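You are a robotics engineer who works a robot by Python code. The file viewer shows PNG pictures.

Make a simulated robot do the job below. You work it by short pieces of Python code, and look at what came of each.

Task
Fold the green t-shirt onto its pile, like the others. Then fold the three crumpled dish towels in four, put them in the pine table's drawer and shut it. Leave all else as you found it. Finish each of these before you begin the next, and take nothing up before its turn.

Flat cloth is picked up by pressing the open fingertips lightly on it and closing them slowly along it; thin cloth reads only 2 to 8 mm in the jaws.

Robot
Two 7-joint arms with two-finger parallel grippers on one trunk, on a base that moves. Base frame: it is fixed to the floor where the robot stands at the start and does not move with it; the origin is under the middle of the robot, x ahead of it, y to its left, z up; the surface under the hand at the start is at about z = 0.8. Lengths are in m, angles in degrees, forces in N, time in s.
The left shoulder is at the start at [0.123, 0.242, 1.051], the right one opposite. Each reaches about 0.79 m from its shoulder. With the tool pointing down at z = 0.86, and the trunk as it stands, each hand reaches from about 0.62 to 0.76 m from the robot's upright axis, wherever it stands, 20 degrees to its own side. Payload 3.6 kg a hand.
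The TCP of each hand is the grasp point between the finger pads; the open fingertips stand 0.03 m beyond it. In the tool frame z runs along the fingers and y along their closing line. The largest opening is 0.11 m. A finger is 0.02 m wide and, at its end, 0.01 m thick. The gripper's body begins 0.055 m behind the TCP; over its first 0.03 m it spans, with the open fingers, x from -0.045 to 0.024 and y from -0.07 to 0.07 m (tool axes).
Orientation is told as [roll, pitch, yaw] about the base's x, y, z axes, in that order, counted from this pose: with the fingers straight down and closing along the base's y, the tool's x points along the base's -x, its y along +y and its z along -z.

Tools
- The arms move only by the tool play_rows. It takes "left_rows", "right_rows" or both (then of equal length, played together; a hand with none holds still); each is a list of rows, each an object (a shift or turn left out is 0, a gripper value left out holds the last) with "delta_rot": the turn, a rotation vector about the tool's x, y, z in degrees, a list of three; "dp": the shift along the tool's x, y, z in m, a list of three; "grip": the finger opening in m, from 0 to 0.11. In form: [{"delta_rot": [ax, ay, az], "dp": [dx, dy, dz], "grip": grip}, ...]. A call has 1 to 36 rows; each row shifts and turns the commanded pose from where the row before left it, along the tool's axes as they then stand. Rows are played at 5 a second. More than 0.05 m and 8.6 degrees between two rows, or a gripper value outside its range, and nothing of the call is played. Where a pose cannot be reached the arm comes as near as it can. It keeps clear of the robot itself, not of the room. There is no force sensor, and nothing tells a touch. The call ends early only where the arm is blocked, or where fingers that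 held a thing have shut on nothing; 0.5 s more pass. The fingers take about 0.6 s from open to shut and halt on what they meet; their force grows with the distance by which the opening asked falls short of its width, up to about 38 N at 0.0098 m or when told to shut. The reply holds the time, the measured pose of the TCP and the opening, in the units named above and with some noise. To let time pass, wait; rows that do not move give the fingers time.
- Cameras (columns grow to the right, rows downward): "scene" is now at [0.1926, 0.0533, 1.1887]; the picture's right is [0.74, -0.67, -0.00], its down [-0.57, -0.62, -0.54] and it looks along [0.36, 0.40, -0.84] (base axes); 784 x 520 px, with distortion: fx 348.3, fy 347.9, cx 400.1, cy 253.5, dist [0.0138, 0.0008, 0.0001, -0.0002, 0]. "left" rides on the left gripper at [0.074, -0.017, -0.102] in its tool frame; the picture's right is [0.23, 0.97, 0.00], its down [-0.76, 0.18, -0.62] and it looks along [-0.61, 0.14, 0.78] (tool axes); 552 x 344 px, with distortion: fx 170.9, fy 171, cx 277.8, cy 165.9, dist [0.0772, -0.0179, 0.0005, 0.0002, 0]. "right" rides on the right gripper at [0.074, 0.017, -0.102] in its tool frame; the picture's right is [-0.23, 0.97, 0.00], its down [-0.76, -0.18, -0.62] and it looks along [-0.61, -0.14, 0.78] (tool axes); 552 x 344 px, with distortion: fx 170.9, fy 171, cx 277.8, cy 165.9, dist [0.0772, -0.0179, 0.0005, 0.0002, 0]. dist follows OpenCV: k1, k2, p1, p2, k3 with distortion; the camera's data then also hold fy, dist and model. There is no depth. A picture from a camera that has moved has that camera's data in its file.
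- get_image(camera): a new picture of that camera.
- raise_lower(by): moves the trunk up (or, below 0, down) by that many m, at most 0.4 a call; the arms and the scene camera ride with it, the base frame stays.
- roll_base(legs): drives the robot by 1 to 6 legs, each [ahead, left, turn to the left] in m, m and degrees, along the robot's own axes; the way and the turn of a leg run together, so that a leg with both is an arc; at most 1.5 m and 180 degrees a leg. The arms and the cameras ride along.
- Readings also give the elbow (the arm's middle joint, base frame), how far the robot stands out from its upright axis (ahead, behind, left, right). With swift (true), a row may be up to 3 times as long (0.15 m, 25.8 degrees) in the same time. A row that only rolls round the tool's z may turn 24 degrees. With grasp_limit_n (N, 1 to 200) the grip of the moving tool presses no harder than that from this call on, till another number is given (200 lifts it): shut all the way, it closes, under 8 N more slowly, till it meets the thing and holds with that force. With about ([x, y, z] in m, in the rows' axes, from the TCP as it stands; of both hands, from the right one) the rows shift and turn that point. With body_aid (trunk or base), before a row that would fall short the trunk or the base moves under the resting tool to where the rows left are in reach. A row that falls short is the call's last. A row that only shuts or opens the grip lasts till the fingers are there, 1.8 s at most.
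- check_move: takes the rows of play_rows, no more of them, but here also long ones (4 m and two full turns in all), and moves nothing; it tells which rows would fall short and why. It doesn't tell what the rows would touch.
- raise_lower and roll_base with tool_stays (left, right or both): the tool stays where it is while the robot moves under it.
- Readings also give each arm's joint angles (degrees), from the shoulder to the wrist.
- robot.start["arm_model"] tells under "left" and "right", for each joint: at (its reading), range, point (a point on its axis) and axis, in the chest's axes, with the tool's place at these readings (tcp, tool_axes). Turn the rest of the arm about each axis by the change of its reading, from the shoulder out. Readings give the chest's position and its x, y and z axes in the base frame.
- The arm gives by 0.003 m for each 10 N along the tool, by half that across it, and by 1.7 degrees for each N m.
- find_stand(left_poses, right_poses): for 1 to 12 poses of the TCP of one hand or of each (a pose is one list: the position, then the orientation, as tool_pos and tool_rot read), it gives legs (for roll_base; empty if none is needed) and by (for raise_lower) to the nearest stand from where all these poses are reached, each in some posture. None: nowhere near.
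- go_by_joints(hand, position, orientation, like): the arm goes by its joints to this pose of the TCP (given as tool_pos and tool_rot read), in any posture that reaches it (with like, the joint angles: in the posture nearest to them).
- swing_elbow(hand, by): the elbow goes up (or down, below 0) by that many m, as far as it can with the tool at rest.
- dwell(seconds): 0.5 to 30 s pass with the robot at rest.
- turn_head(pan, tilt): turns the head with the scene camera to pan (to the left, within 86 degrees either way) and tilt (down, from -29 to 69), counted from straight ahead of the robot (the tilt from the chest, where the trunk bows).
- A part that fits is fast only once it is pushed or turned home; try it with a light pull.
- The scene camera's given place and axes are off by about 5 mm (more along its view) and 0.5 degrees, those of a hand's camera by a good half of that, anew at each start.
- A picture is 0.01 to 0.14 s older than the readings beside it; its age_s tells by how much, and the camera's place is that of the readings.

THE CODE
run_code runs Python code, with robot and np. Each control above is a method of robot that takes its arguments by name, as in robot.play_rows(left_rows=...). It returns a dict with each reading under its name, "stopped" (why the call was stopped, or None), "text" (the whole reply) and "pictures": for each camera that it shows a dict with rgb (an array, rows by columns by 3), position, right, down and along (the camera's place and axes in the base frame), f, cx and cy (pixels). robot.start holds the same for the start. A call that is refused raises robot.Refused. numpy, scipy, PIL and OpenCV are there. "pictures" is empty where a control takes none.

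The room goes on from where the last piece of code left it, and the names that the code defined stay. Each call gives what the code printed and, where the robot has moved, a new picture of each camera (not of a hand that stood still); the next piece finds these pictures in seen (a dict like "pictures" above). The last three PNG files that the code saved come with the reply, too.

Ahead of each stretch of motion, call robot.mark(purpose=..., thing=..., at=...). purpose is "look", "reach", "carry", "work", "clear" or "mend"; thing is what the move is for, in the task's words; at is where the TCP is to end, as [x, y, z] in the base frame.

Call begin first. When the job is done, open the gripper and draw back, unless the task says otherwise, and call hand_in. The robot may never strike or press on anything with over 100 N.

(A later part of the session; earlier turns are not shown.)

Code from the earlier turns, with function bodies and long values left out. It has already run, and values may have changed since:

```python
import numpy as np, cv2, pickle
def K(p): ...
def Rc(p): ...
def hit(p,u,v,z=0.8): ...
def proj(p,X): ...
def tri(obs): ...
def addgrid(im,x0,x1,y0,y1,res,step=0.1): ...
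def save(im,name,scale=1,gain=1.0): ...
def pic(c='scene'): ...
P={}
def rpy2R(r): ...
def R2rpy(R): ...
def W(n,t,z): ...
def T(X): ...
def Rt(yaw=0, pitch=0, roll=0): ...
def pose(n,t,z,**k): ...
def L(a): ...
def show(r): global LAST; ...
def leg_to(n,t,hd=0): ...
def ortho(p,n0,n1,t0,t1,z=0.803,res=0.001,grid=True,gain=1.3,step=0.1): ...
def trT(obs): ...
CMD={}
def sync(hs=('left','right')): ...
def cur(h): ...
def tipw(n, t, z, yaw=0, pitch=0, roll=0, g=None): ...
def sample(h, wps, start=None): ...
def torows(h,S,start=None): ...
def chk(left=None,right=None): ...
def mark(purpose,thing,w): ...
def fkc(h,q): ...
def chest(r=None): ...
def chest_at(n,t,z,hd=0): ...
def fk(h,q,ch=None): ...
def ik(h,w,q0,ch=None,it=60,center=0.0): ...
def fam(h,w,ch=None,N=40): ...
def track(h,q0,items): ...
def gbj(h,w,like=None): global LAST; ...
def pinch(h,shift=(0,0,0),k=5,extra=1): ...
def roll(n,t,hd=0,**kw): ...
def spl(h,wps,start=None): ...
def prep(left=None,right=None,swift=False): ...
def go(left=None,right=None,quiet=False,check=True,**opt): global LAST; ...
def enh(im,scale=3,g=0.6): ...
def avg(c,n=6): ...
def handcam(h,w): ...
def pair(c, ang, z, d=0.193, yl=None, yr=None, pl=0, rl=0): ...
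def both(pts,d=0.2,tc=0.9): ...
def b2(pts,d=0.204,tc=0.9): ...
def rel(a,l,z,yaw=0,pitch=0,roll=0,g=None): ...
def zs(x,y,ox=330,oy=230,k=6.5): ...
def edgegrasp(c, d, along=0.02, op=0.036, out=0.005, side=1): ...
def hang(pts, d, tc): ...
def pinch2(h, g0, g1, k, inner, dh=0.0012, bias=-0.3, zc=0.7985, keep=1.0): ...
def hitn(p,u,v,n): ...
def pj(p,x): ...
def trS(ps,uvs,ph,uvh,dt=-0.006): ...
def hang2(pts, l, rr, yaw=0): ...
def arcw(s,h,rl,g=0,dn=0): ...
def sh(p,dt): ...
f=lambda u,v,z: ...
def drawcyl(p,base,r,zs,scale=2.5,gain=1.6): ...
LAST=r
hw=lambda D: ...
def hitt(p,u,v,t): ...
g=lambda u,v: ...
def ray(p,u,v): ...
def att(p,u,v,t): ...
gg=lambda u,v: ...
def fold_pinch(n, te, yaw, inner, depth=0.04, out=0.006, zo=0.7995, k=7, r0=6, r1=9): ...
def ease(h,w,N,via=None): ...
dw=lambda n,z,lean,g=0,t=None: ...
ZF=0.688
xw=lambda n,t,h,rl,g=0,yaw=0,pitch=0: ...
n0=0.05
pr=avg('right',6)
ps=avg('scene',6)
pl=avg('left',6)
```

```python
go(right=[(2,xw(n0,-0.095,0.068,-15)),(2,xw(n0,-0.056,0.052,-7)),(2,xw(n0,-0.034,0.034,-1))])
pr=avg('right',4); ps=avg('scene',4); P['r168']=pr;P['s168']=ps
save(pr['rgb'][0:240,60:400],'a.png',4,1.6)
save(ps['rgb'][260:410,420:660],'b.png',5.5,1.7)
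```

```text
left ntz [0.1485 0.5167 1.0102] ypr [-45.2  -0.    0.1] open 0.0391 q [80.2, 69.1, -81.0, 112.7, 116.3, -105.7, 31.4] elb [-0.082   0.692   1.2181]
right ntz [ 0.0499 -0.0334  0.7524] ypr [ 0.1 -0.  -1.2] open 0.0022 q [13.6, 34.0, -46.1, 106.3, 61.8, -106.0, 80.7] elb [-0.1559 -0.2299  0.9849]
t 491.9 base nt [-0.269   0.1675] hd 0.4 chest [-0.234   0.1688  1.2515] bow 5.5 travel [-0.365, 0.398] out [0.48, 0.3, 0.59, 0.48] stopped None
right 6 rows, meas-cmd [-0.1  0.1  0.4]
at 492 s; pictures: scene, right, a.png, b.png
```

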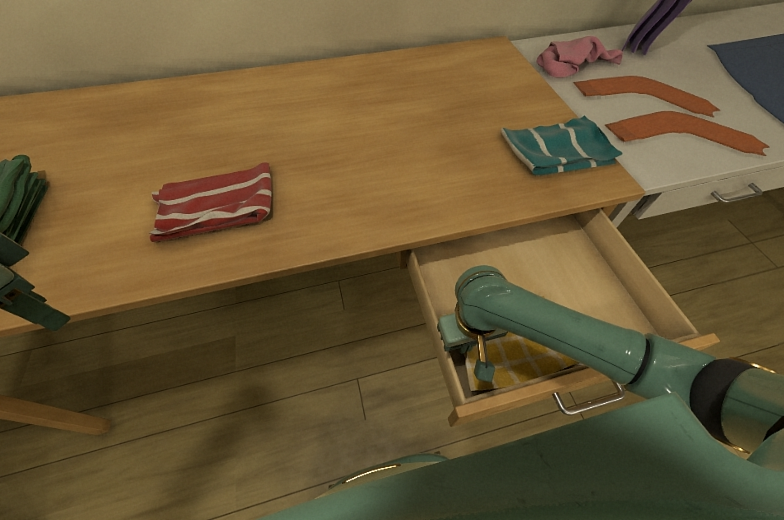

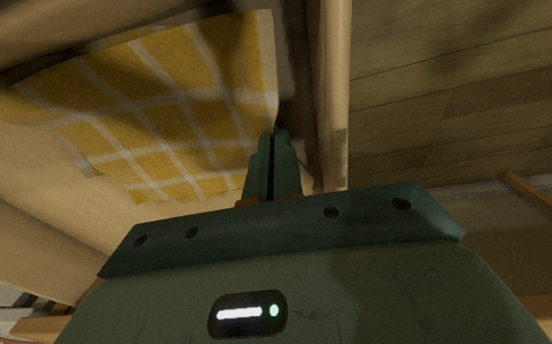

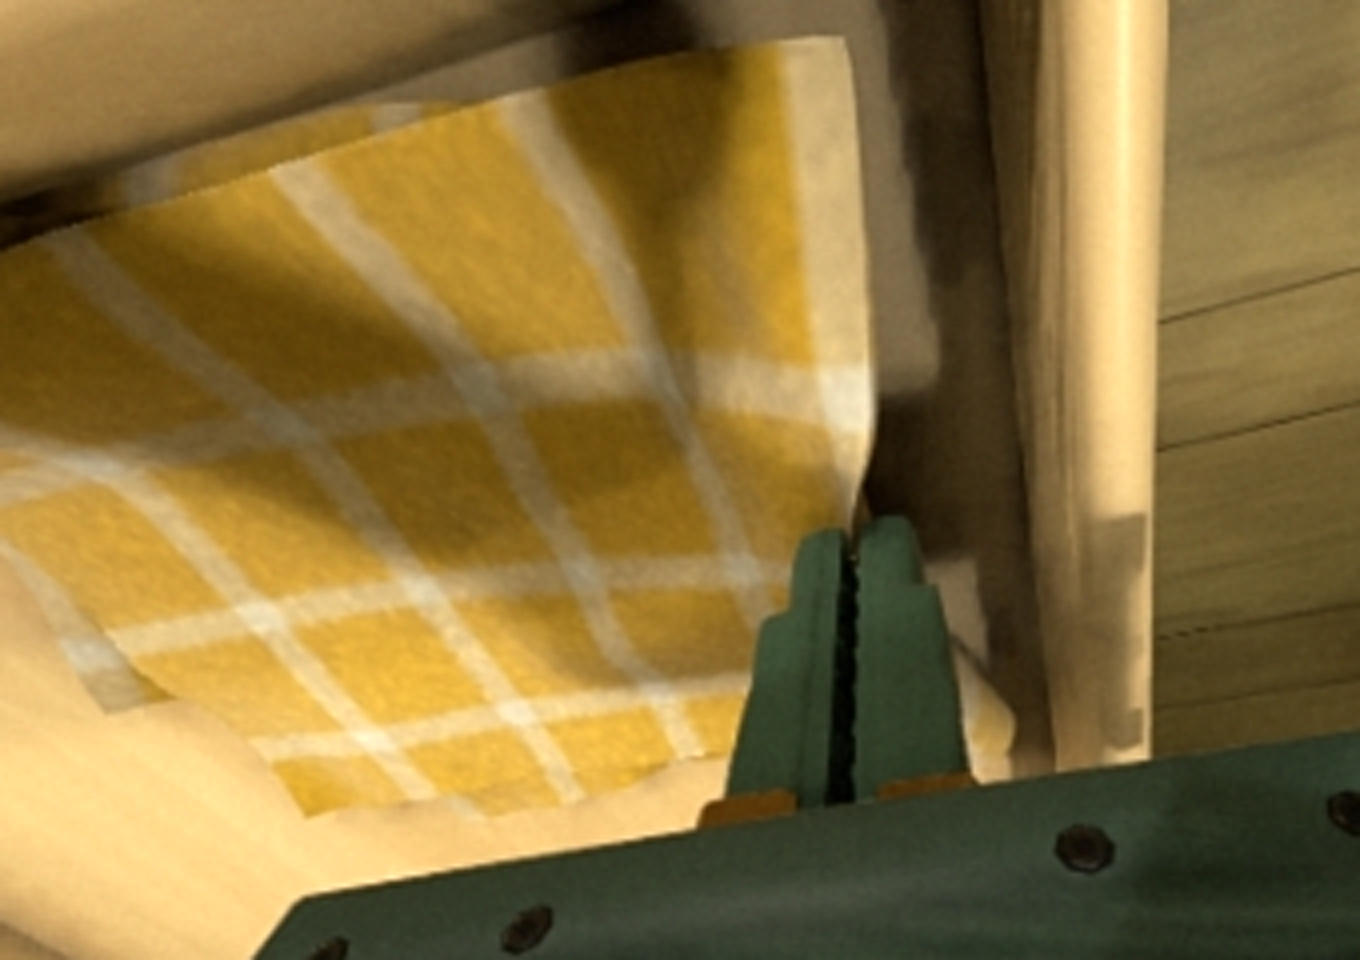

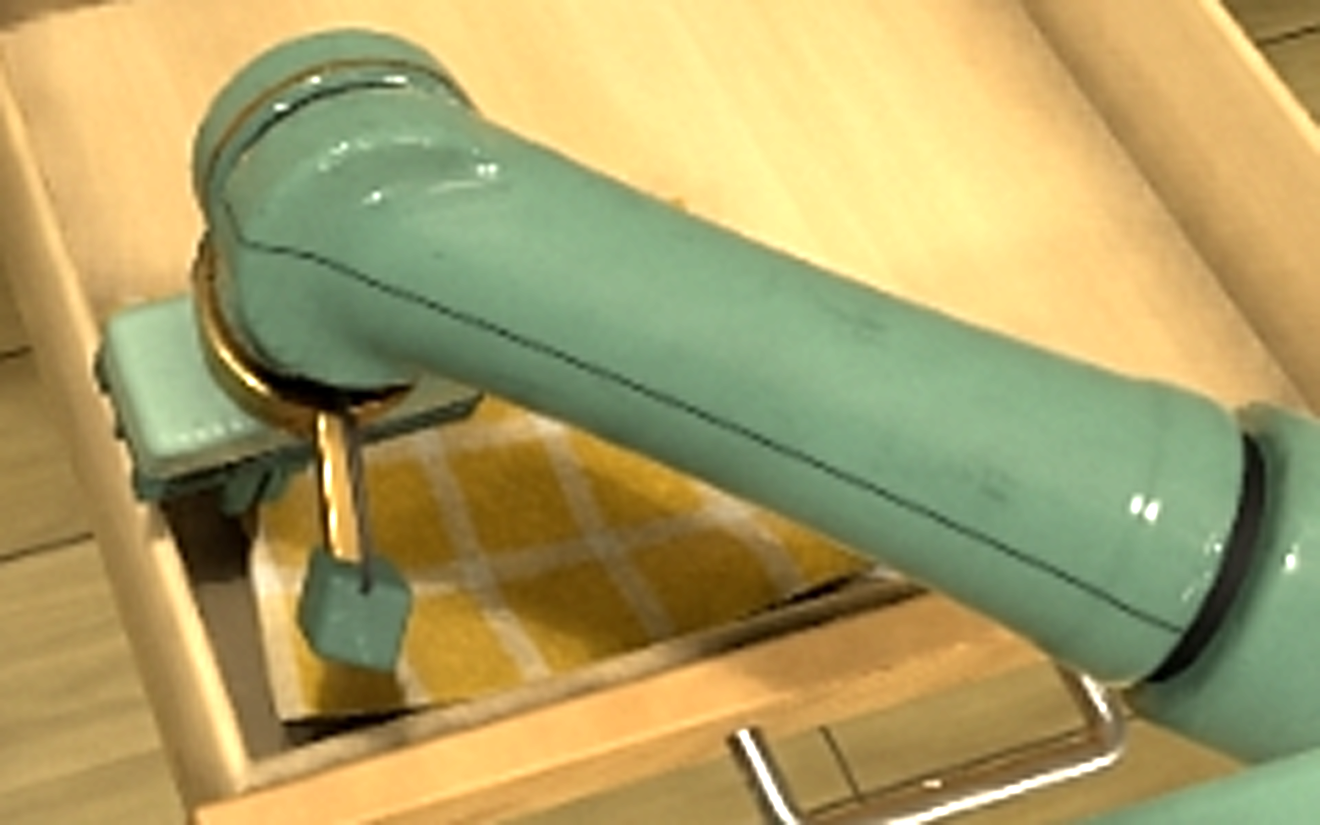

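```python
w=xw(0.16,-0.09,0.22,0,0.05)
mark('clear','yellow dish towel',w)
go(right=[(1,xw(n0,-0.035,0.028,-1)),(2,xw(n0,-0.038,0.03,0,0.014)),(3,xw(n0,-0.038,0.10,0,0.018)),(5,w)])
pr=avg('right',4); ps=avg('scene',4); P['r169']=pr;P['s169']=ps
save(ortho(pr,-0.08,0.22,-0.38,0.04,z=0.70,res=0.0004,step=0.05,gain=1.5),'a.png')
save(ps['rgb'][260:410,420:660],'b.png',5.5,1.5)
```

```text
left ntz [0.1488 0.5168 1.0099] ypr [-45.2  -0.1   0.1] open 0.0391 q [80.3, 69.1, -81.0, 112.8, 116.4, -105.8, 31.5] elb [-0.0809  0.6915  1.218 ]
right ntz [ 0.1596 -0.0894  0.9379] ypr [ 0.   0.1 -0. ] open 0.0496 q [39.8, 42.5, -39.2, 110.1, 106.2, -135.7, 95.3] elb [-0.0577 -0.269   1.062 ]
t 494.6 base nt [-0.269   0.1676] hd 0.4 chest [-0.2338  0.1691  1.2509] bow 5.5 travel [-0.365, 0.398] out [0.48, 0.3, 0.59, 0.52] stopped None
right 11 rows, meas-cmd [-0.4  0.6 -0.1]
at 495 s; pictures: scene, right, a.png, b.png
```

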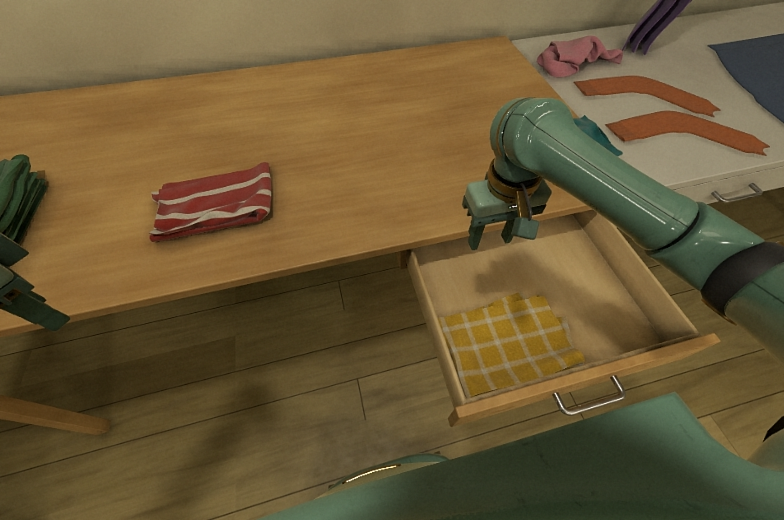

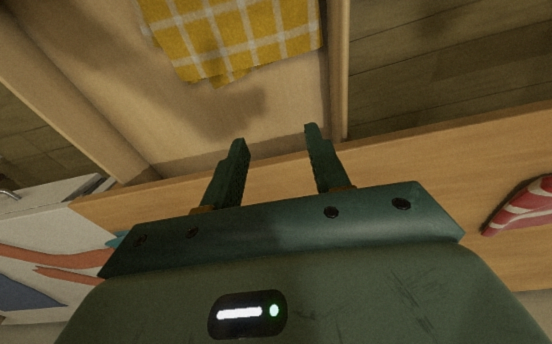

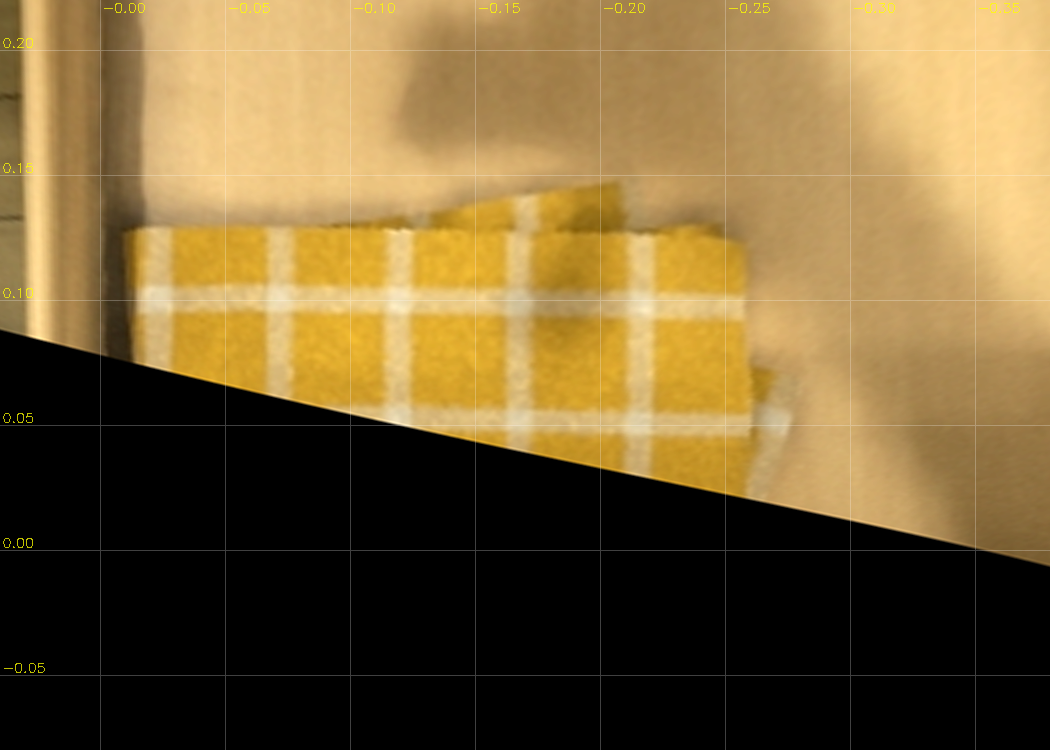

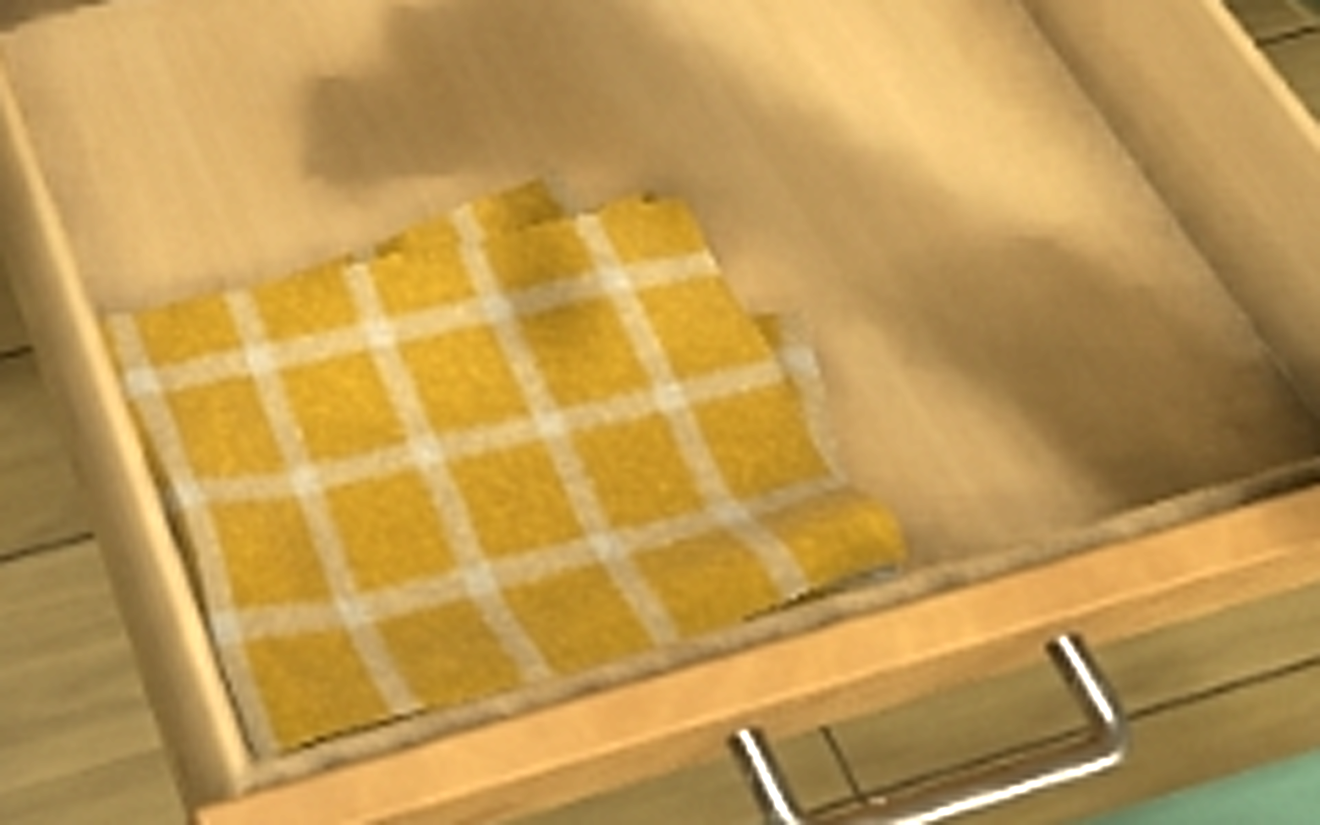

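```python
w=xw(0.058,-0.274,0.045,0,0.0)
mark('mend','yellow dish towel corner',xw(0.115,-0.272,0.0,0))
go(right=ease('right',w,8,via=xw(0.09,-0.25,0.17,0,0.02)))
pr=avg('right',4); P['r170']=pr
save(ortho(pr,-0.06,0.18,-0.36,-0.12,z=0.691,res=0.00025,step=0.025,gain=1.5),'a.png')
```

```text
left ntz [0.1485 0.5168 1.0102] ypr [-45.2  -0.    0.1] open 0.0391 q [80.2, 69.1, -81.0, 112.7, 116.2, -105.6, 31.4] elb [-0.082   0.6919  1.218 ]
right ntz [ 0.0571 -0.2738  0.7627] ypr [-0.1 -0.   0. ] open 0.0 q [-3.7, 48.6, -9.9, 94.8, 73.4, -91.7, 38.0] elb [-0.2187 -0.3032  1.0379]
t 496.9 base nt [-0.269   0.1675] hd 0.4 chest [-0.2344  0.1688  1.2517] bow 5.5 travel [-0.365, 0.398] out [0.48, 0.3, 0.59, 0.54] stopped None
right 9 rows, meas-cmd [-0.9  0.2 -0.3]
at 497 s; pictures: scene, right, a.png
```

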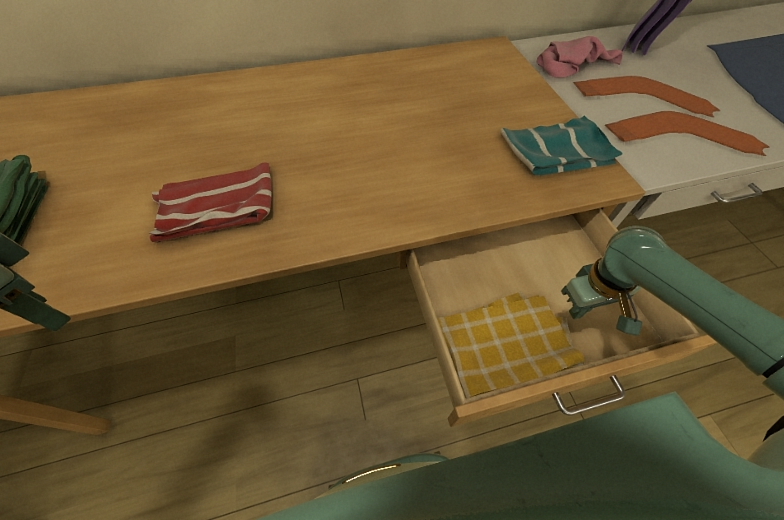

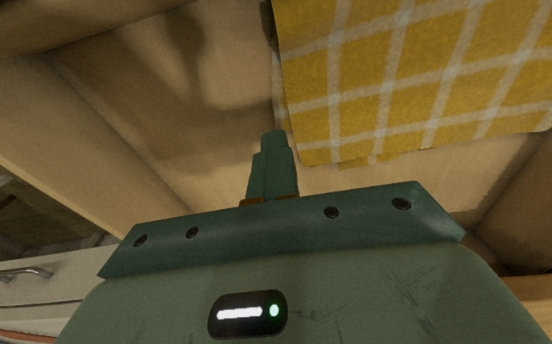

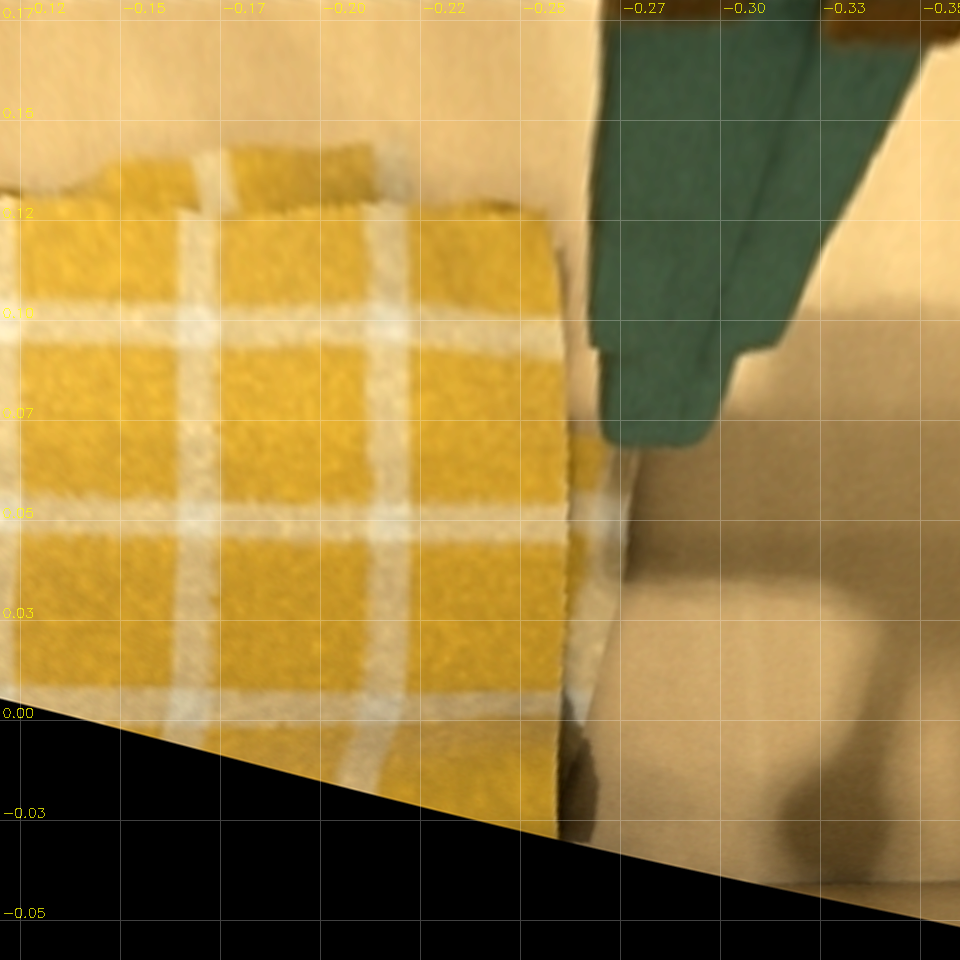

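```python
r=go(right=[(2,xw(0.057,-0.275,0.012,0)),(2,xw(0.057,-0.275,0.0,0))])
e=T(np.array(r['right_tool_pos'])-CMD['right'][0])
hz=e[2]-0.003 if e[2]>0.001 else -0.003
print('press height',hz)
go(right=[(1,xw(0.057,-0.275,hz,0)),(6,xw(0.112,-0.274,hz,0))])
pr=avg('right',3); ps=avg('scene',3); P['r171']=pr;P['s171']=ps
save(ortho(pr,-0.06,0.20,-0.36,-0.10,z=0.691,res=0.00027,step=0.025,gain=1.5),'a.png')
save(ps['rgb'][260:410,420:660],'b.png',5.5,1.5)
```

```text
left ntz [0.1484 0.5167 1.0102] ypr [-45.2  -0.    0.1] open 0.0391 q [80.2, 69.1, -81.0, 112.7, 116.2, -105.6, 31.4] elb [-0.082   0.6919  1.218 ]
right ntz [ 0.0563 -0.275   0.7175] ypr [-0.2 -0.   0. ] open 0.0 q [-1.0, 43.9, -12.6, 85.5, 67.6, -84.9, 31.1] elb [-0.2108 -0.2845  1.0192]
t 498.2 base nt [-0.269   0.1675] hd 0.4 chest [-0.2345  0.1688  1.2517] bow 5.5 travel [-0.365, 0.398] out [0.48, 0.3, 0.59, 0.52] stopped None
right 4 rows, meas-cmd [-0.7 -0.  -0.5]
press height -0.003
left ntz [0.1485 0.5167 1.0102] ypr [-45.2  -0.    0.1] open 0.0391 q [80.2, 69.1, -81.0, 112.7, 116.2, -105.6, 31.4] elb [-0.081   0.6915  1.218 ]
right ntz [ 0.1112 -0.2737  0.7151] ypr [-0.1 -0.  -0.1] open 0.0 q [11.5, 39.4, -16.2, 74.1, 66.9, -87.4, 27.8] elb [-0.1599 -0.2649  1.008 ]
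t 500.1 base nt [-0.269   0.1675] hd 0.4 chest [-0.2344  0.1688  1.2517] bow 5.5 travel [-0.365, 0.398] out [0.48, 0.3, 0.59, 0.51] stopped None
right 7 rows, meas-cmd [-0.8  0.3  0.1]
at 500 s; pictures: scene, right, a.png, b.png
```

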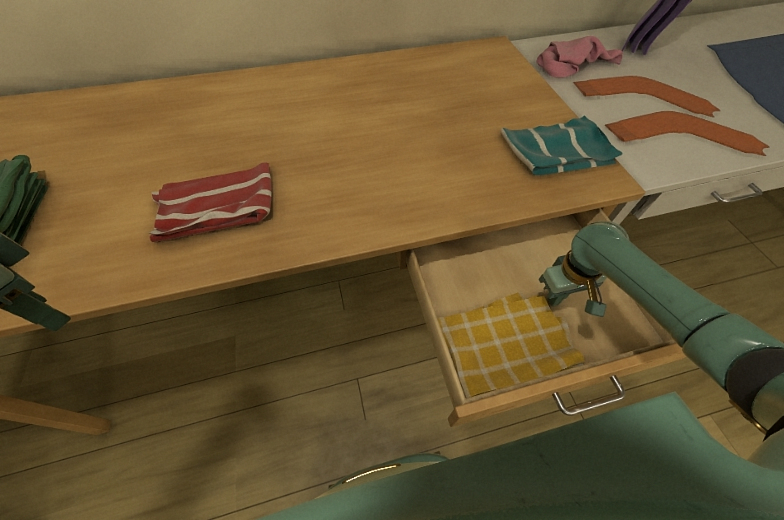

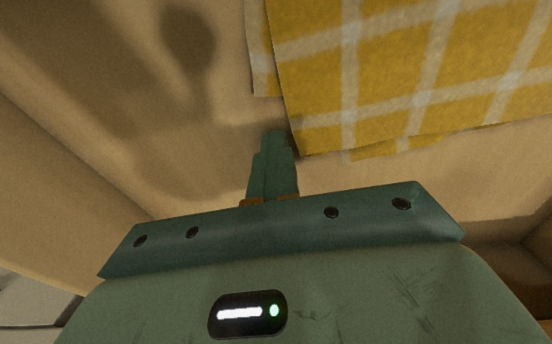

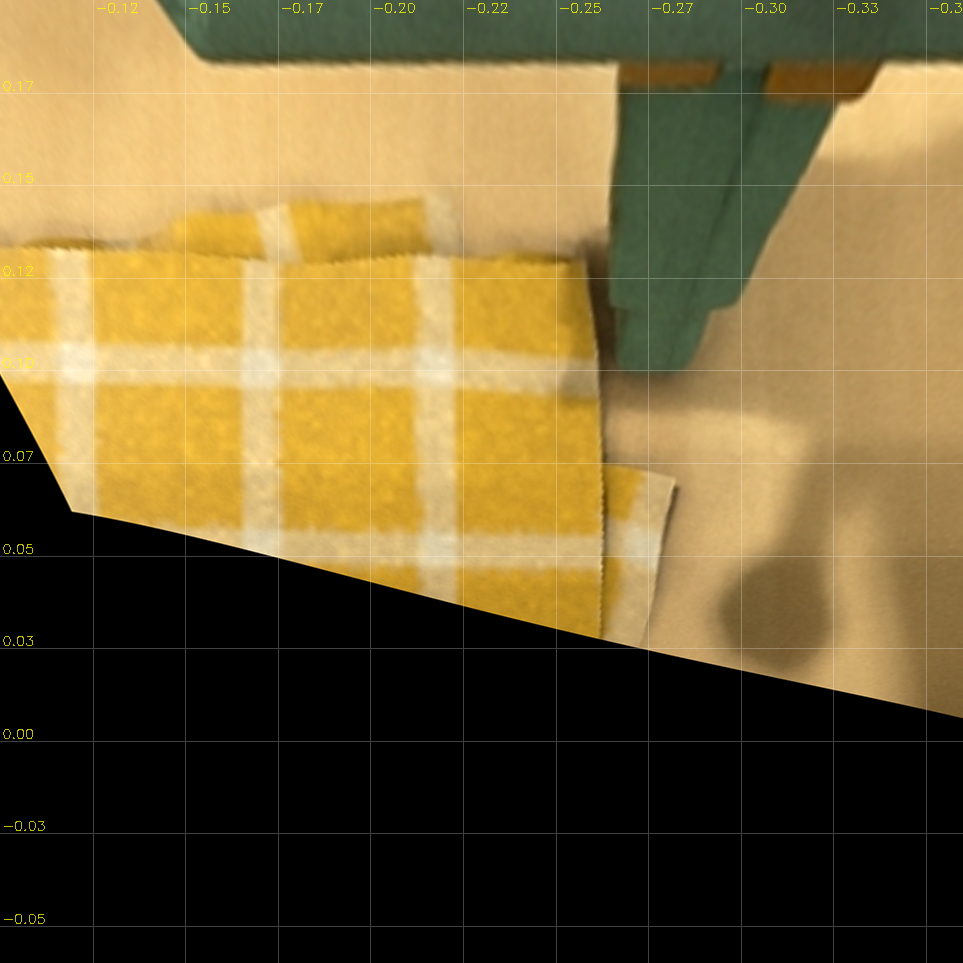

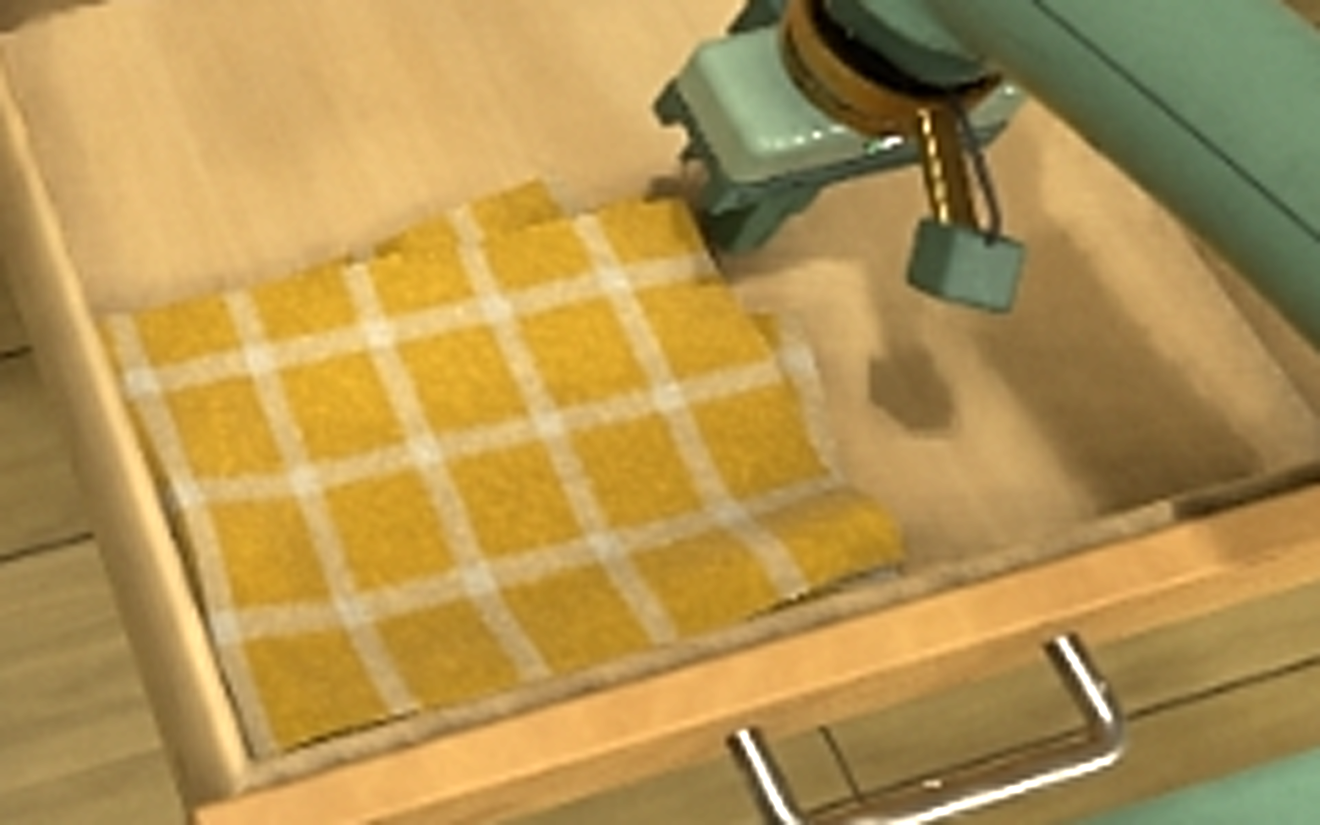

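```python
print(trS(P['s171'],(565.6,315.6),P['r171'],(253.5,95.5)))
go(right=[(1,xw(0.108,-0.2745,0.004,0)),(3,xw(0.060,-0.2755,0.004,0)),(2,xw(0.058,-0.2755,-0.006,0))],quiet=True)
hz=-0.006
for i in range(4):
    e=T(np.array(LAST['right_tool_pos'])-CMD['right'][0]); print(hz,np.round(e*1000,1))
    if e[2]>0.0015: break
    hz-=0.0025; go(right=[(1,xw(0.058,-0.2755,hz,0))],quiet=True)
pr=avg('right',3); save(pr['rgb'][40:220,160:400],'a.png',5,1.6)
```

```text
[ 0.0688 -0.2834  0.6866] [array([-0.6, -1.2]), array([-1.4, -4. ])]
[ 0.0688 -0.2834  0.6866]
-0.006 [-0.6 -0.5  0.1]
-0.0085 [-0.5 -0.4  2.4]
at 502 s; pictures: scene, right, a.png
```

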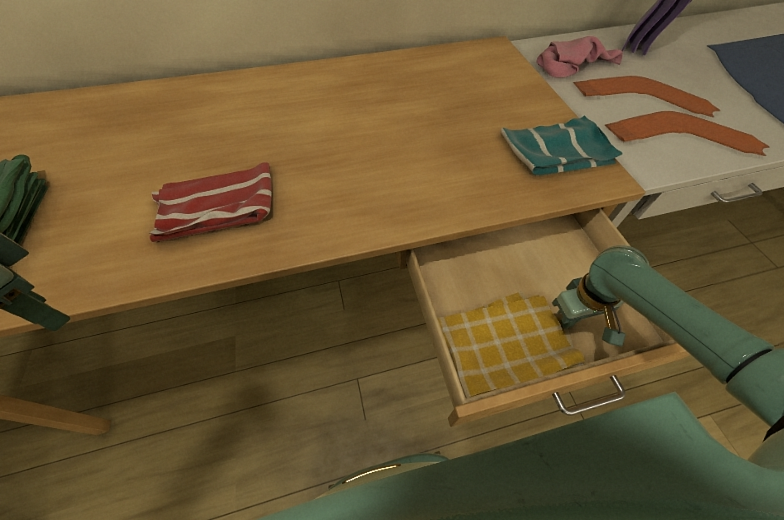

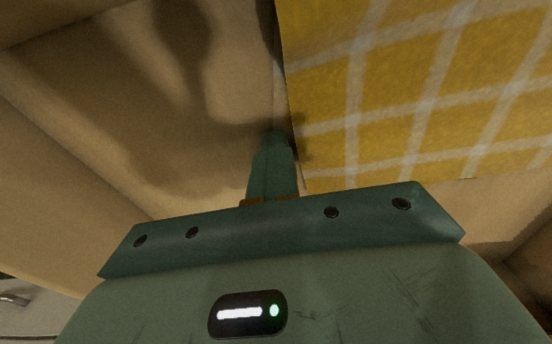

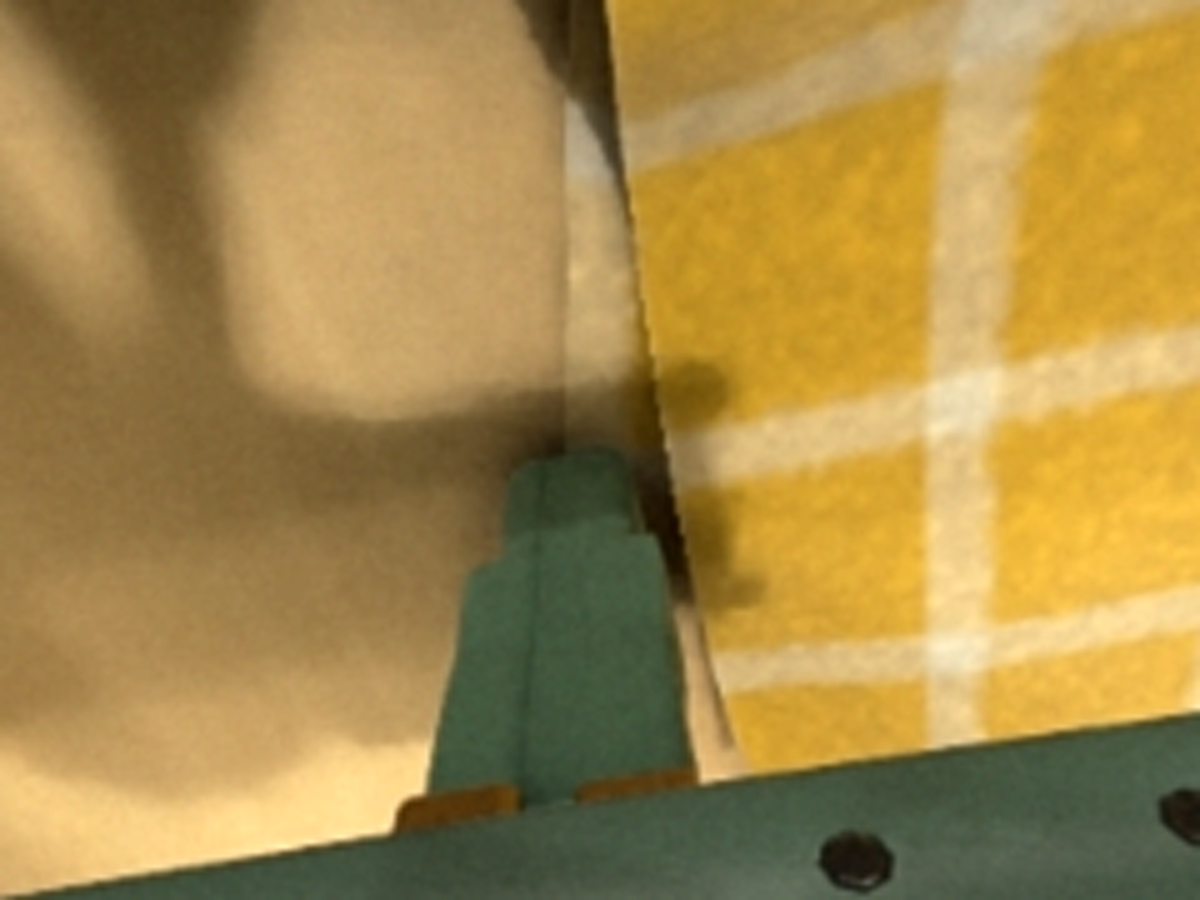

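```python
ZF0=0.680
go(right=[(1,xw(0.061,-0.2755,-0.0074,0)),(6,xw(0.110,-0.274,-0.0074,0))])
pr=avg('right',3); ps=avg('scene',3); P['r173']=pr;P['s173']=ps
save(ortho(pr,-0.06,0.20,-0.36,-0.10,z=0.686,res=0.00027,step=0.025,gain=1.5),'a.png')
save(ps['rgb'][260:410,420:660],'b.png',5.5,1.5)
```

```text
left ntz [0.1485 0.5169 1.0099] ypr [-45.2  -0.    0.1] open 0.0391 q [80.3, 69.1, -81.0, 112.7, 116.3, -105.7, 31.4] elb [-0.0811  0.6916  1.2179]
right ntz [ 0.1091 -0.2737  0.7124] ypr [-0.1 -0.  -0.1] open 0.0 q [11.1, 39.0, -15.6, 73.9, 66.5, -87.3, 27.4] elb [-0.1614 -0.2624  1.006 ]
t 503.8 base nt [-0.269   0.1675] hd 0.4 chest [-0.234   0.169   1.2513] bow 5.5 travel [-0.365, 0.398] out [0.48, 0.3, 0.59, 0.51] stopped None
right 7 rows, meas-cmd [-0.9  0.3  1.8]
at 504 s; pictures: scene, right, a.png, b.png
```

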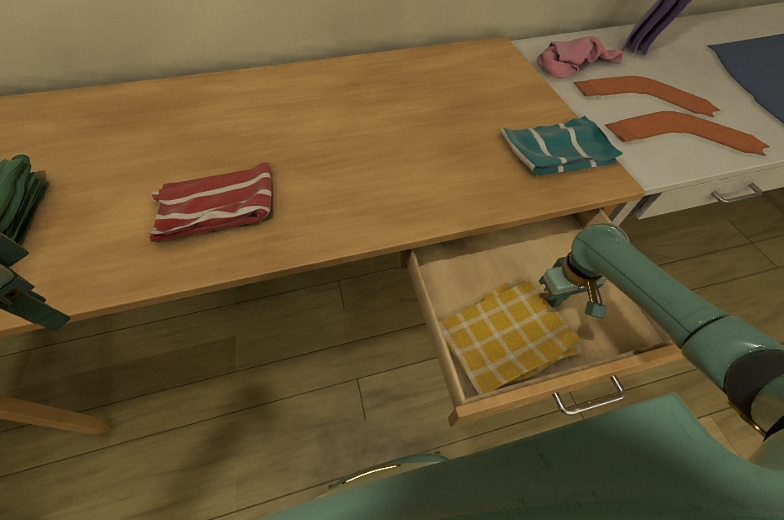

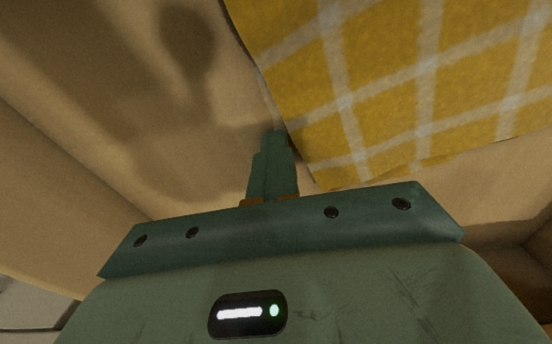

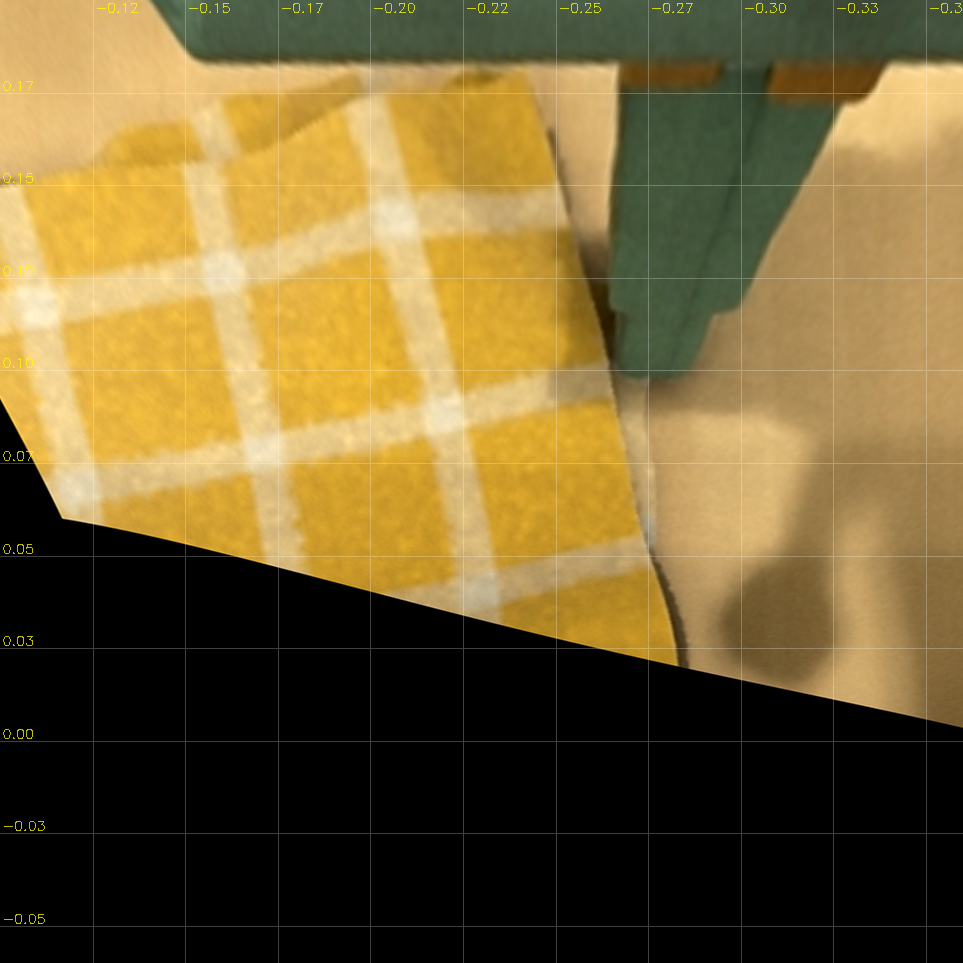

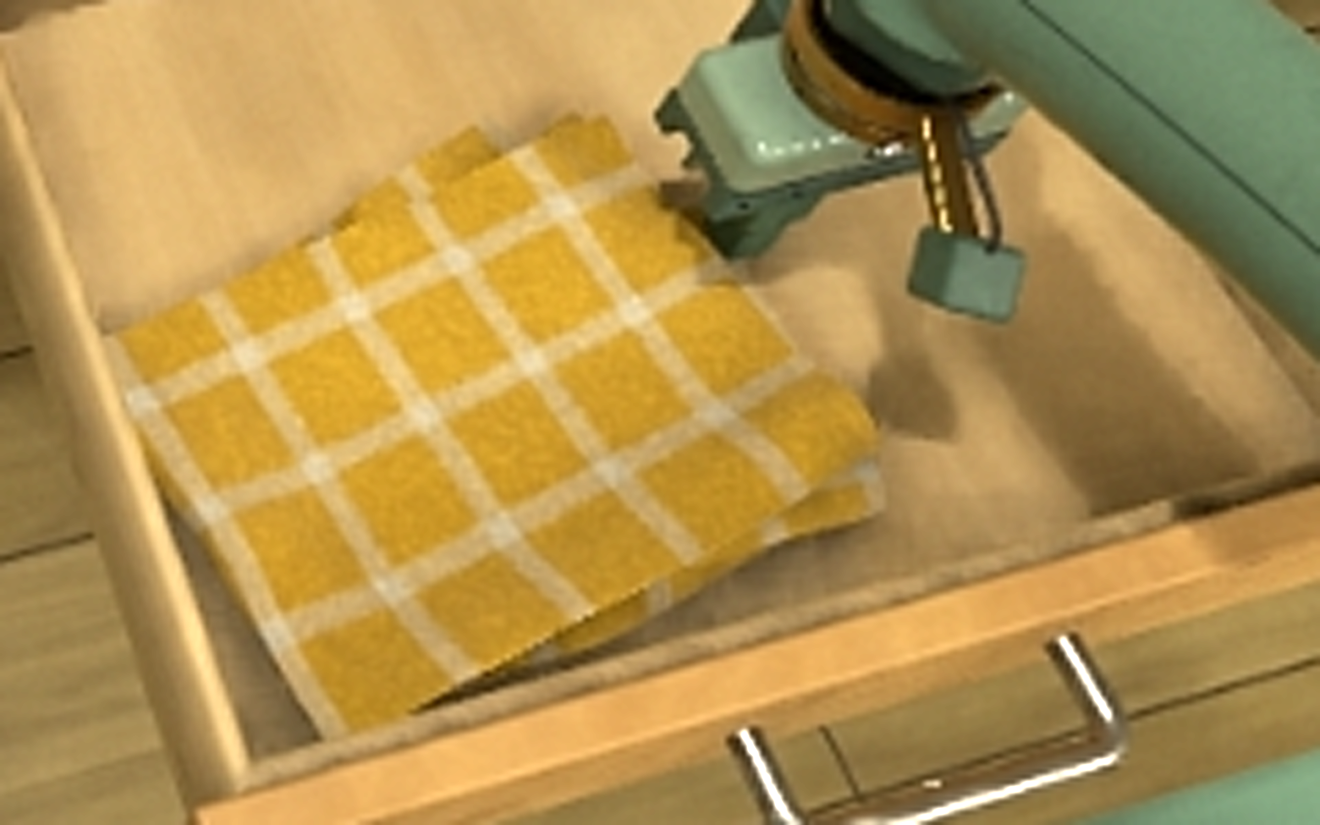

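```python
def two(A,B,zA,zB):
    # fingertip centres A (-y finger) and B (+y finger) with their heights
    A=np.array(A,float);B=np.array(B,float); d=B-A; Ld=np.linalg.norm(d); c=(A+B)/2
    yaw=np.degrees(np.arctan2(-d[0],d[1])); rl=np.degrees(np.arctan2(zB-zA,Ld))
    return tipw(c[0],c[1],(zA+zB)/2,yaw,0,rl,Ld-0.01)
w=two((0.113,-0.274),(0.188,-0.192),0.725,0.725)
mark('mend','yellow dish towel corners',two((0.113,-0.274),(0.135,-0.233),0.682,0.686))
go(right=[(1,xw(0.110,-0.275,0.012,0,0)),(6,w)])
pr=avg('right',4); ps=avg('scene',4); P['r174']=pr;P['s174']=ps
save(ortho(pr,0.0,0.26,-0.34,-0.06,z=0.685,res=0.00027,step=0.02,gain=1.5),'a.png')
save(pr['rgb'],'b.png',2.5,1.5)
```

```text
left ntz [0.1484 0.5167 1.01  ] ypr [-45.2  -0.    0.1] open 0.0391 q [80.3, 69.1, -81.0, 112.7, 116.3, -105.7, 31.4] elb [-0.0819  0.6918  1.218 ]
right ntz [ 0.1502 -0.2327  0.7549] ypr [-42.7   0.2   0. ] open 0.1012 q [16.3, 33.3, -12.6, 79.2, 66.3, -102.2, 79.1] elb [-0.1354 -0.2383  0.995 ]
t 505.9 base nt [-0.269   0.1675] hd 0.4 chest [-0.234   0.1688  1.2513] bow 5.5 travel [-0.365, 0.398] out [0.48, 0.3, 0.59, 0.48] stopped None
right 8 rows, meas-cmd [-0.3  0.3 -0.1]
at 506 s; pictures: scene, right, a.png, b.png
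```

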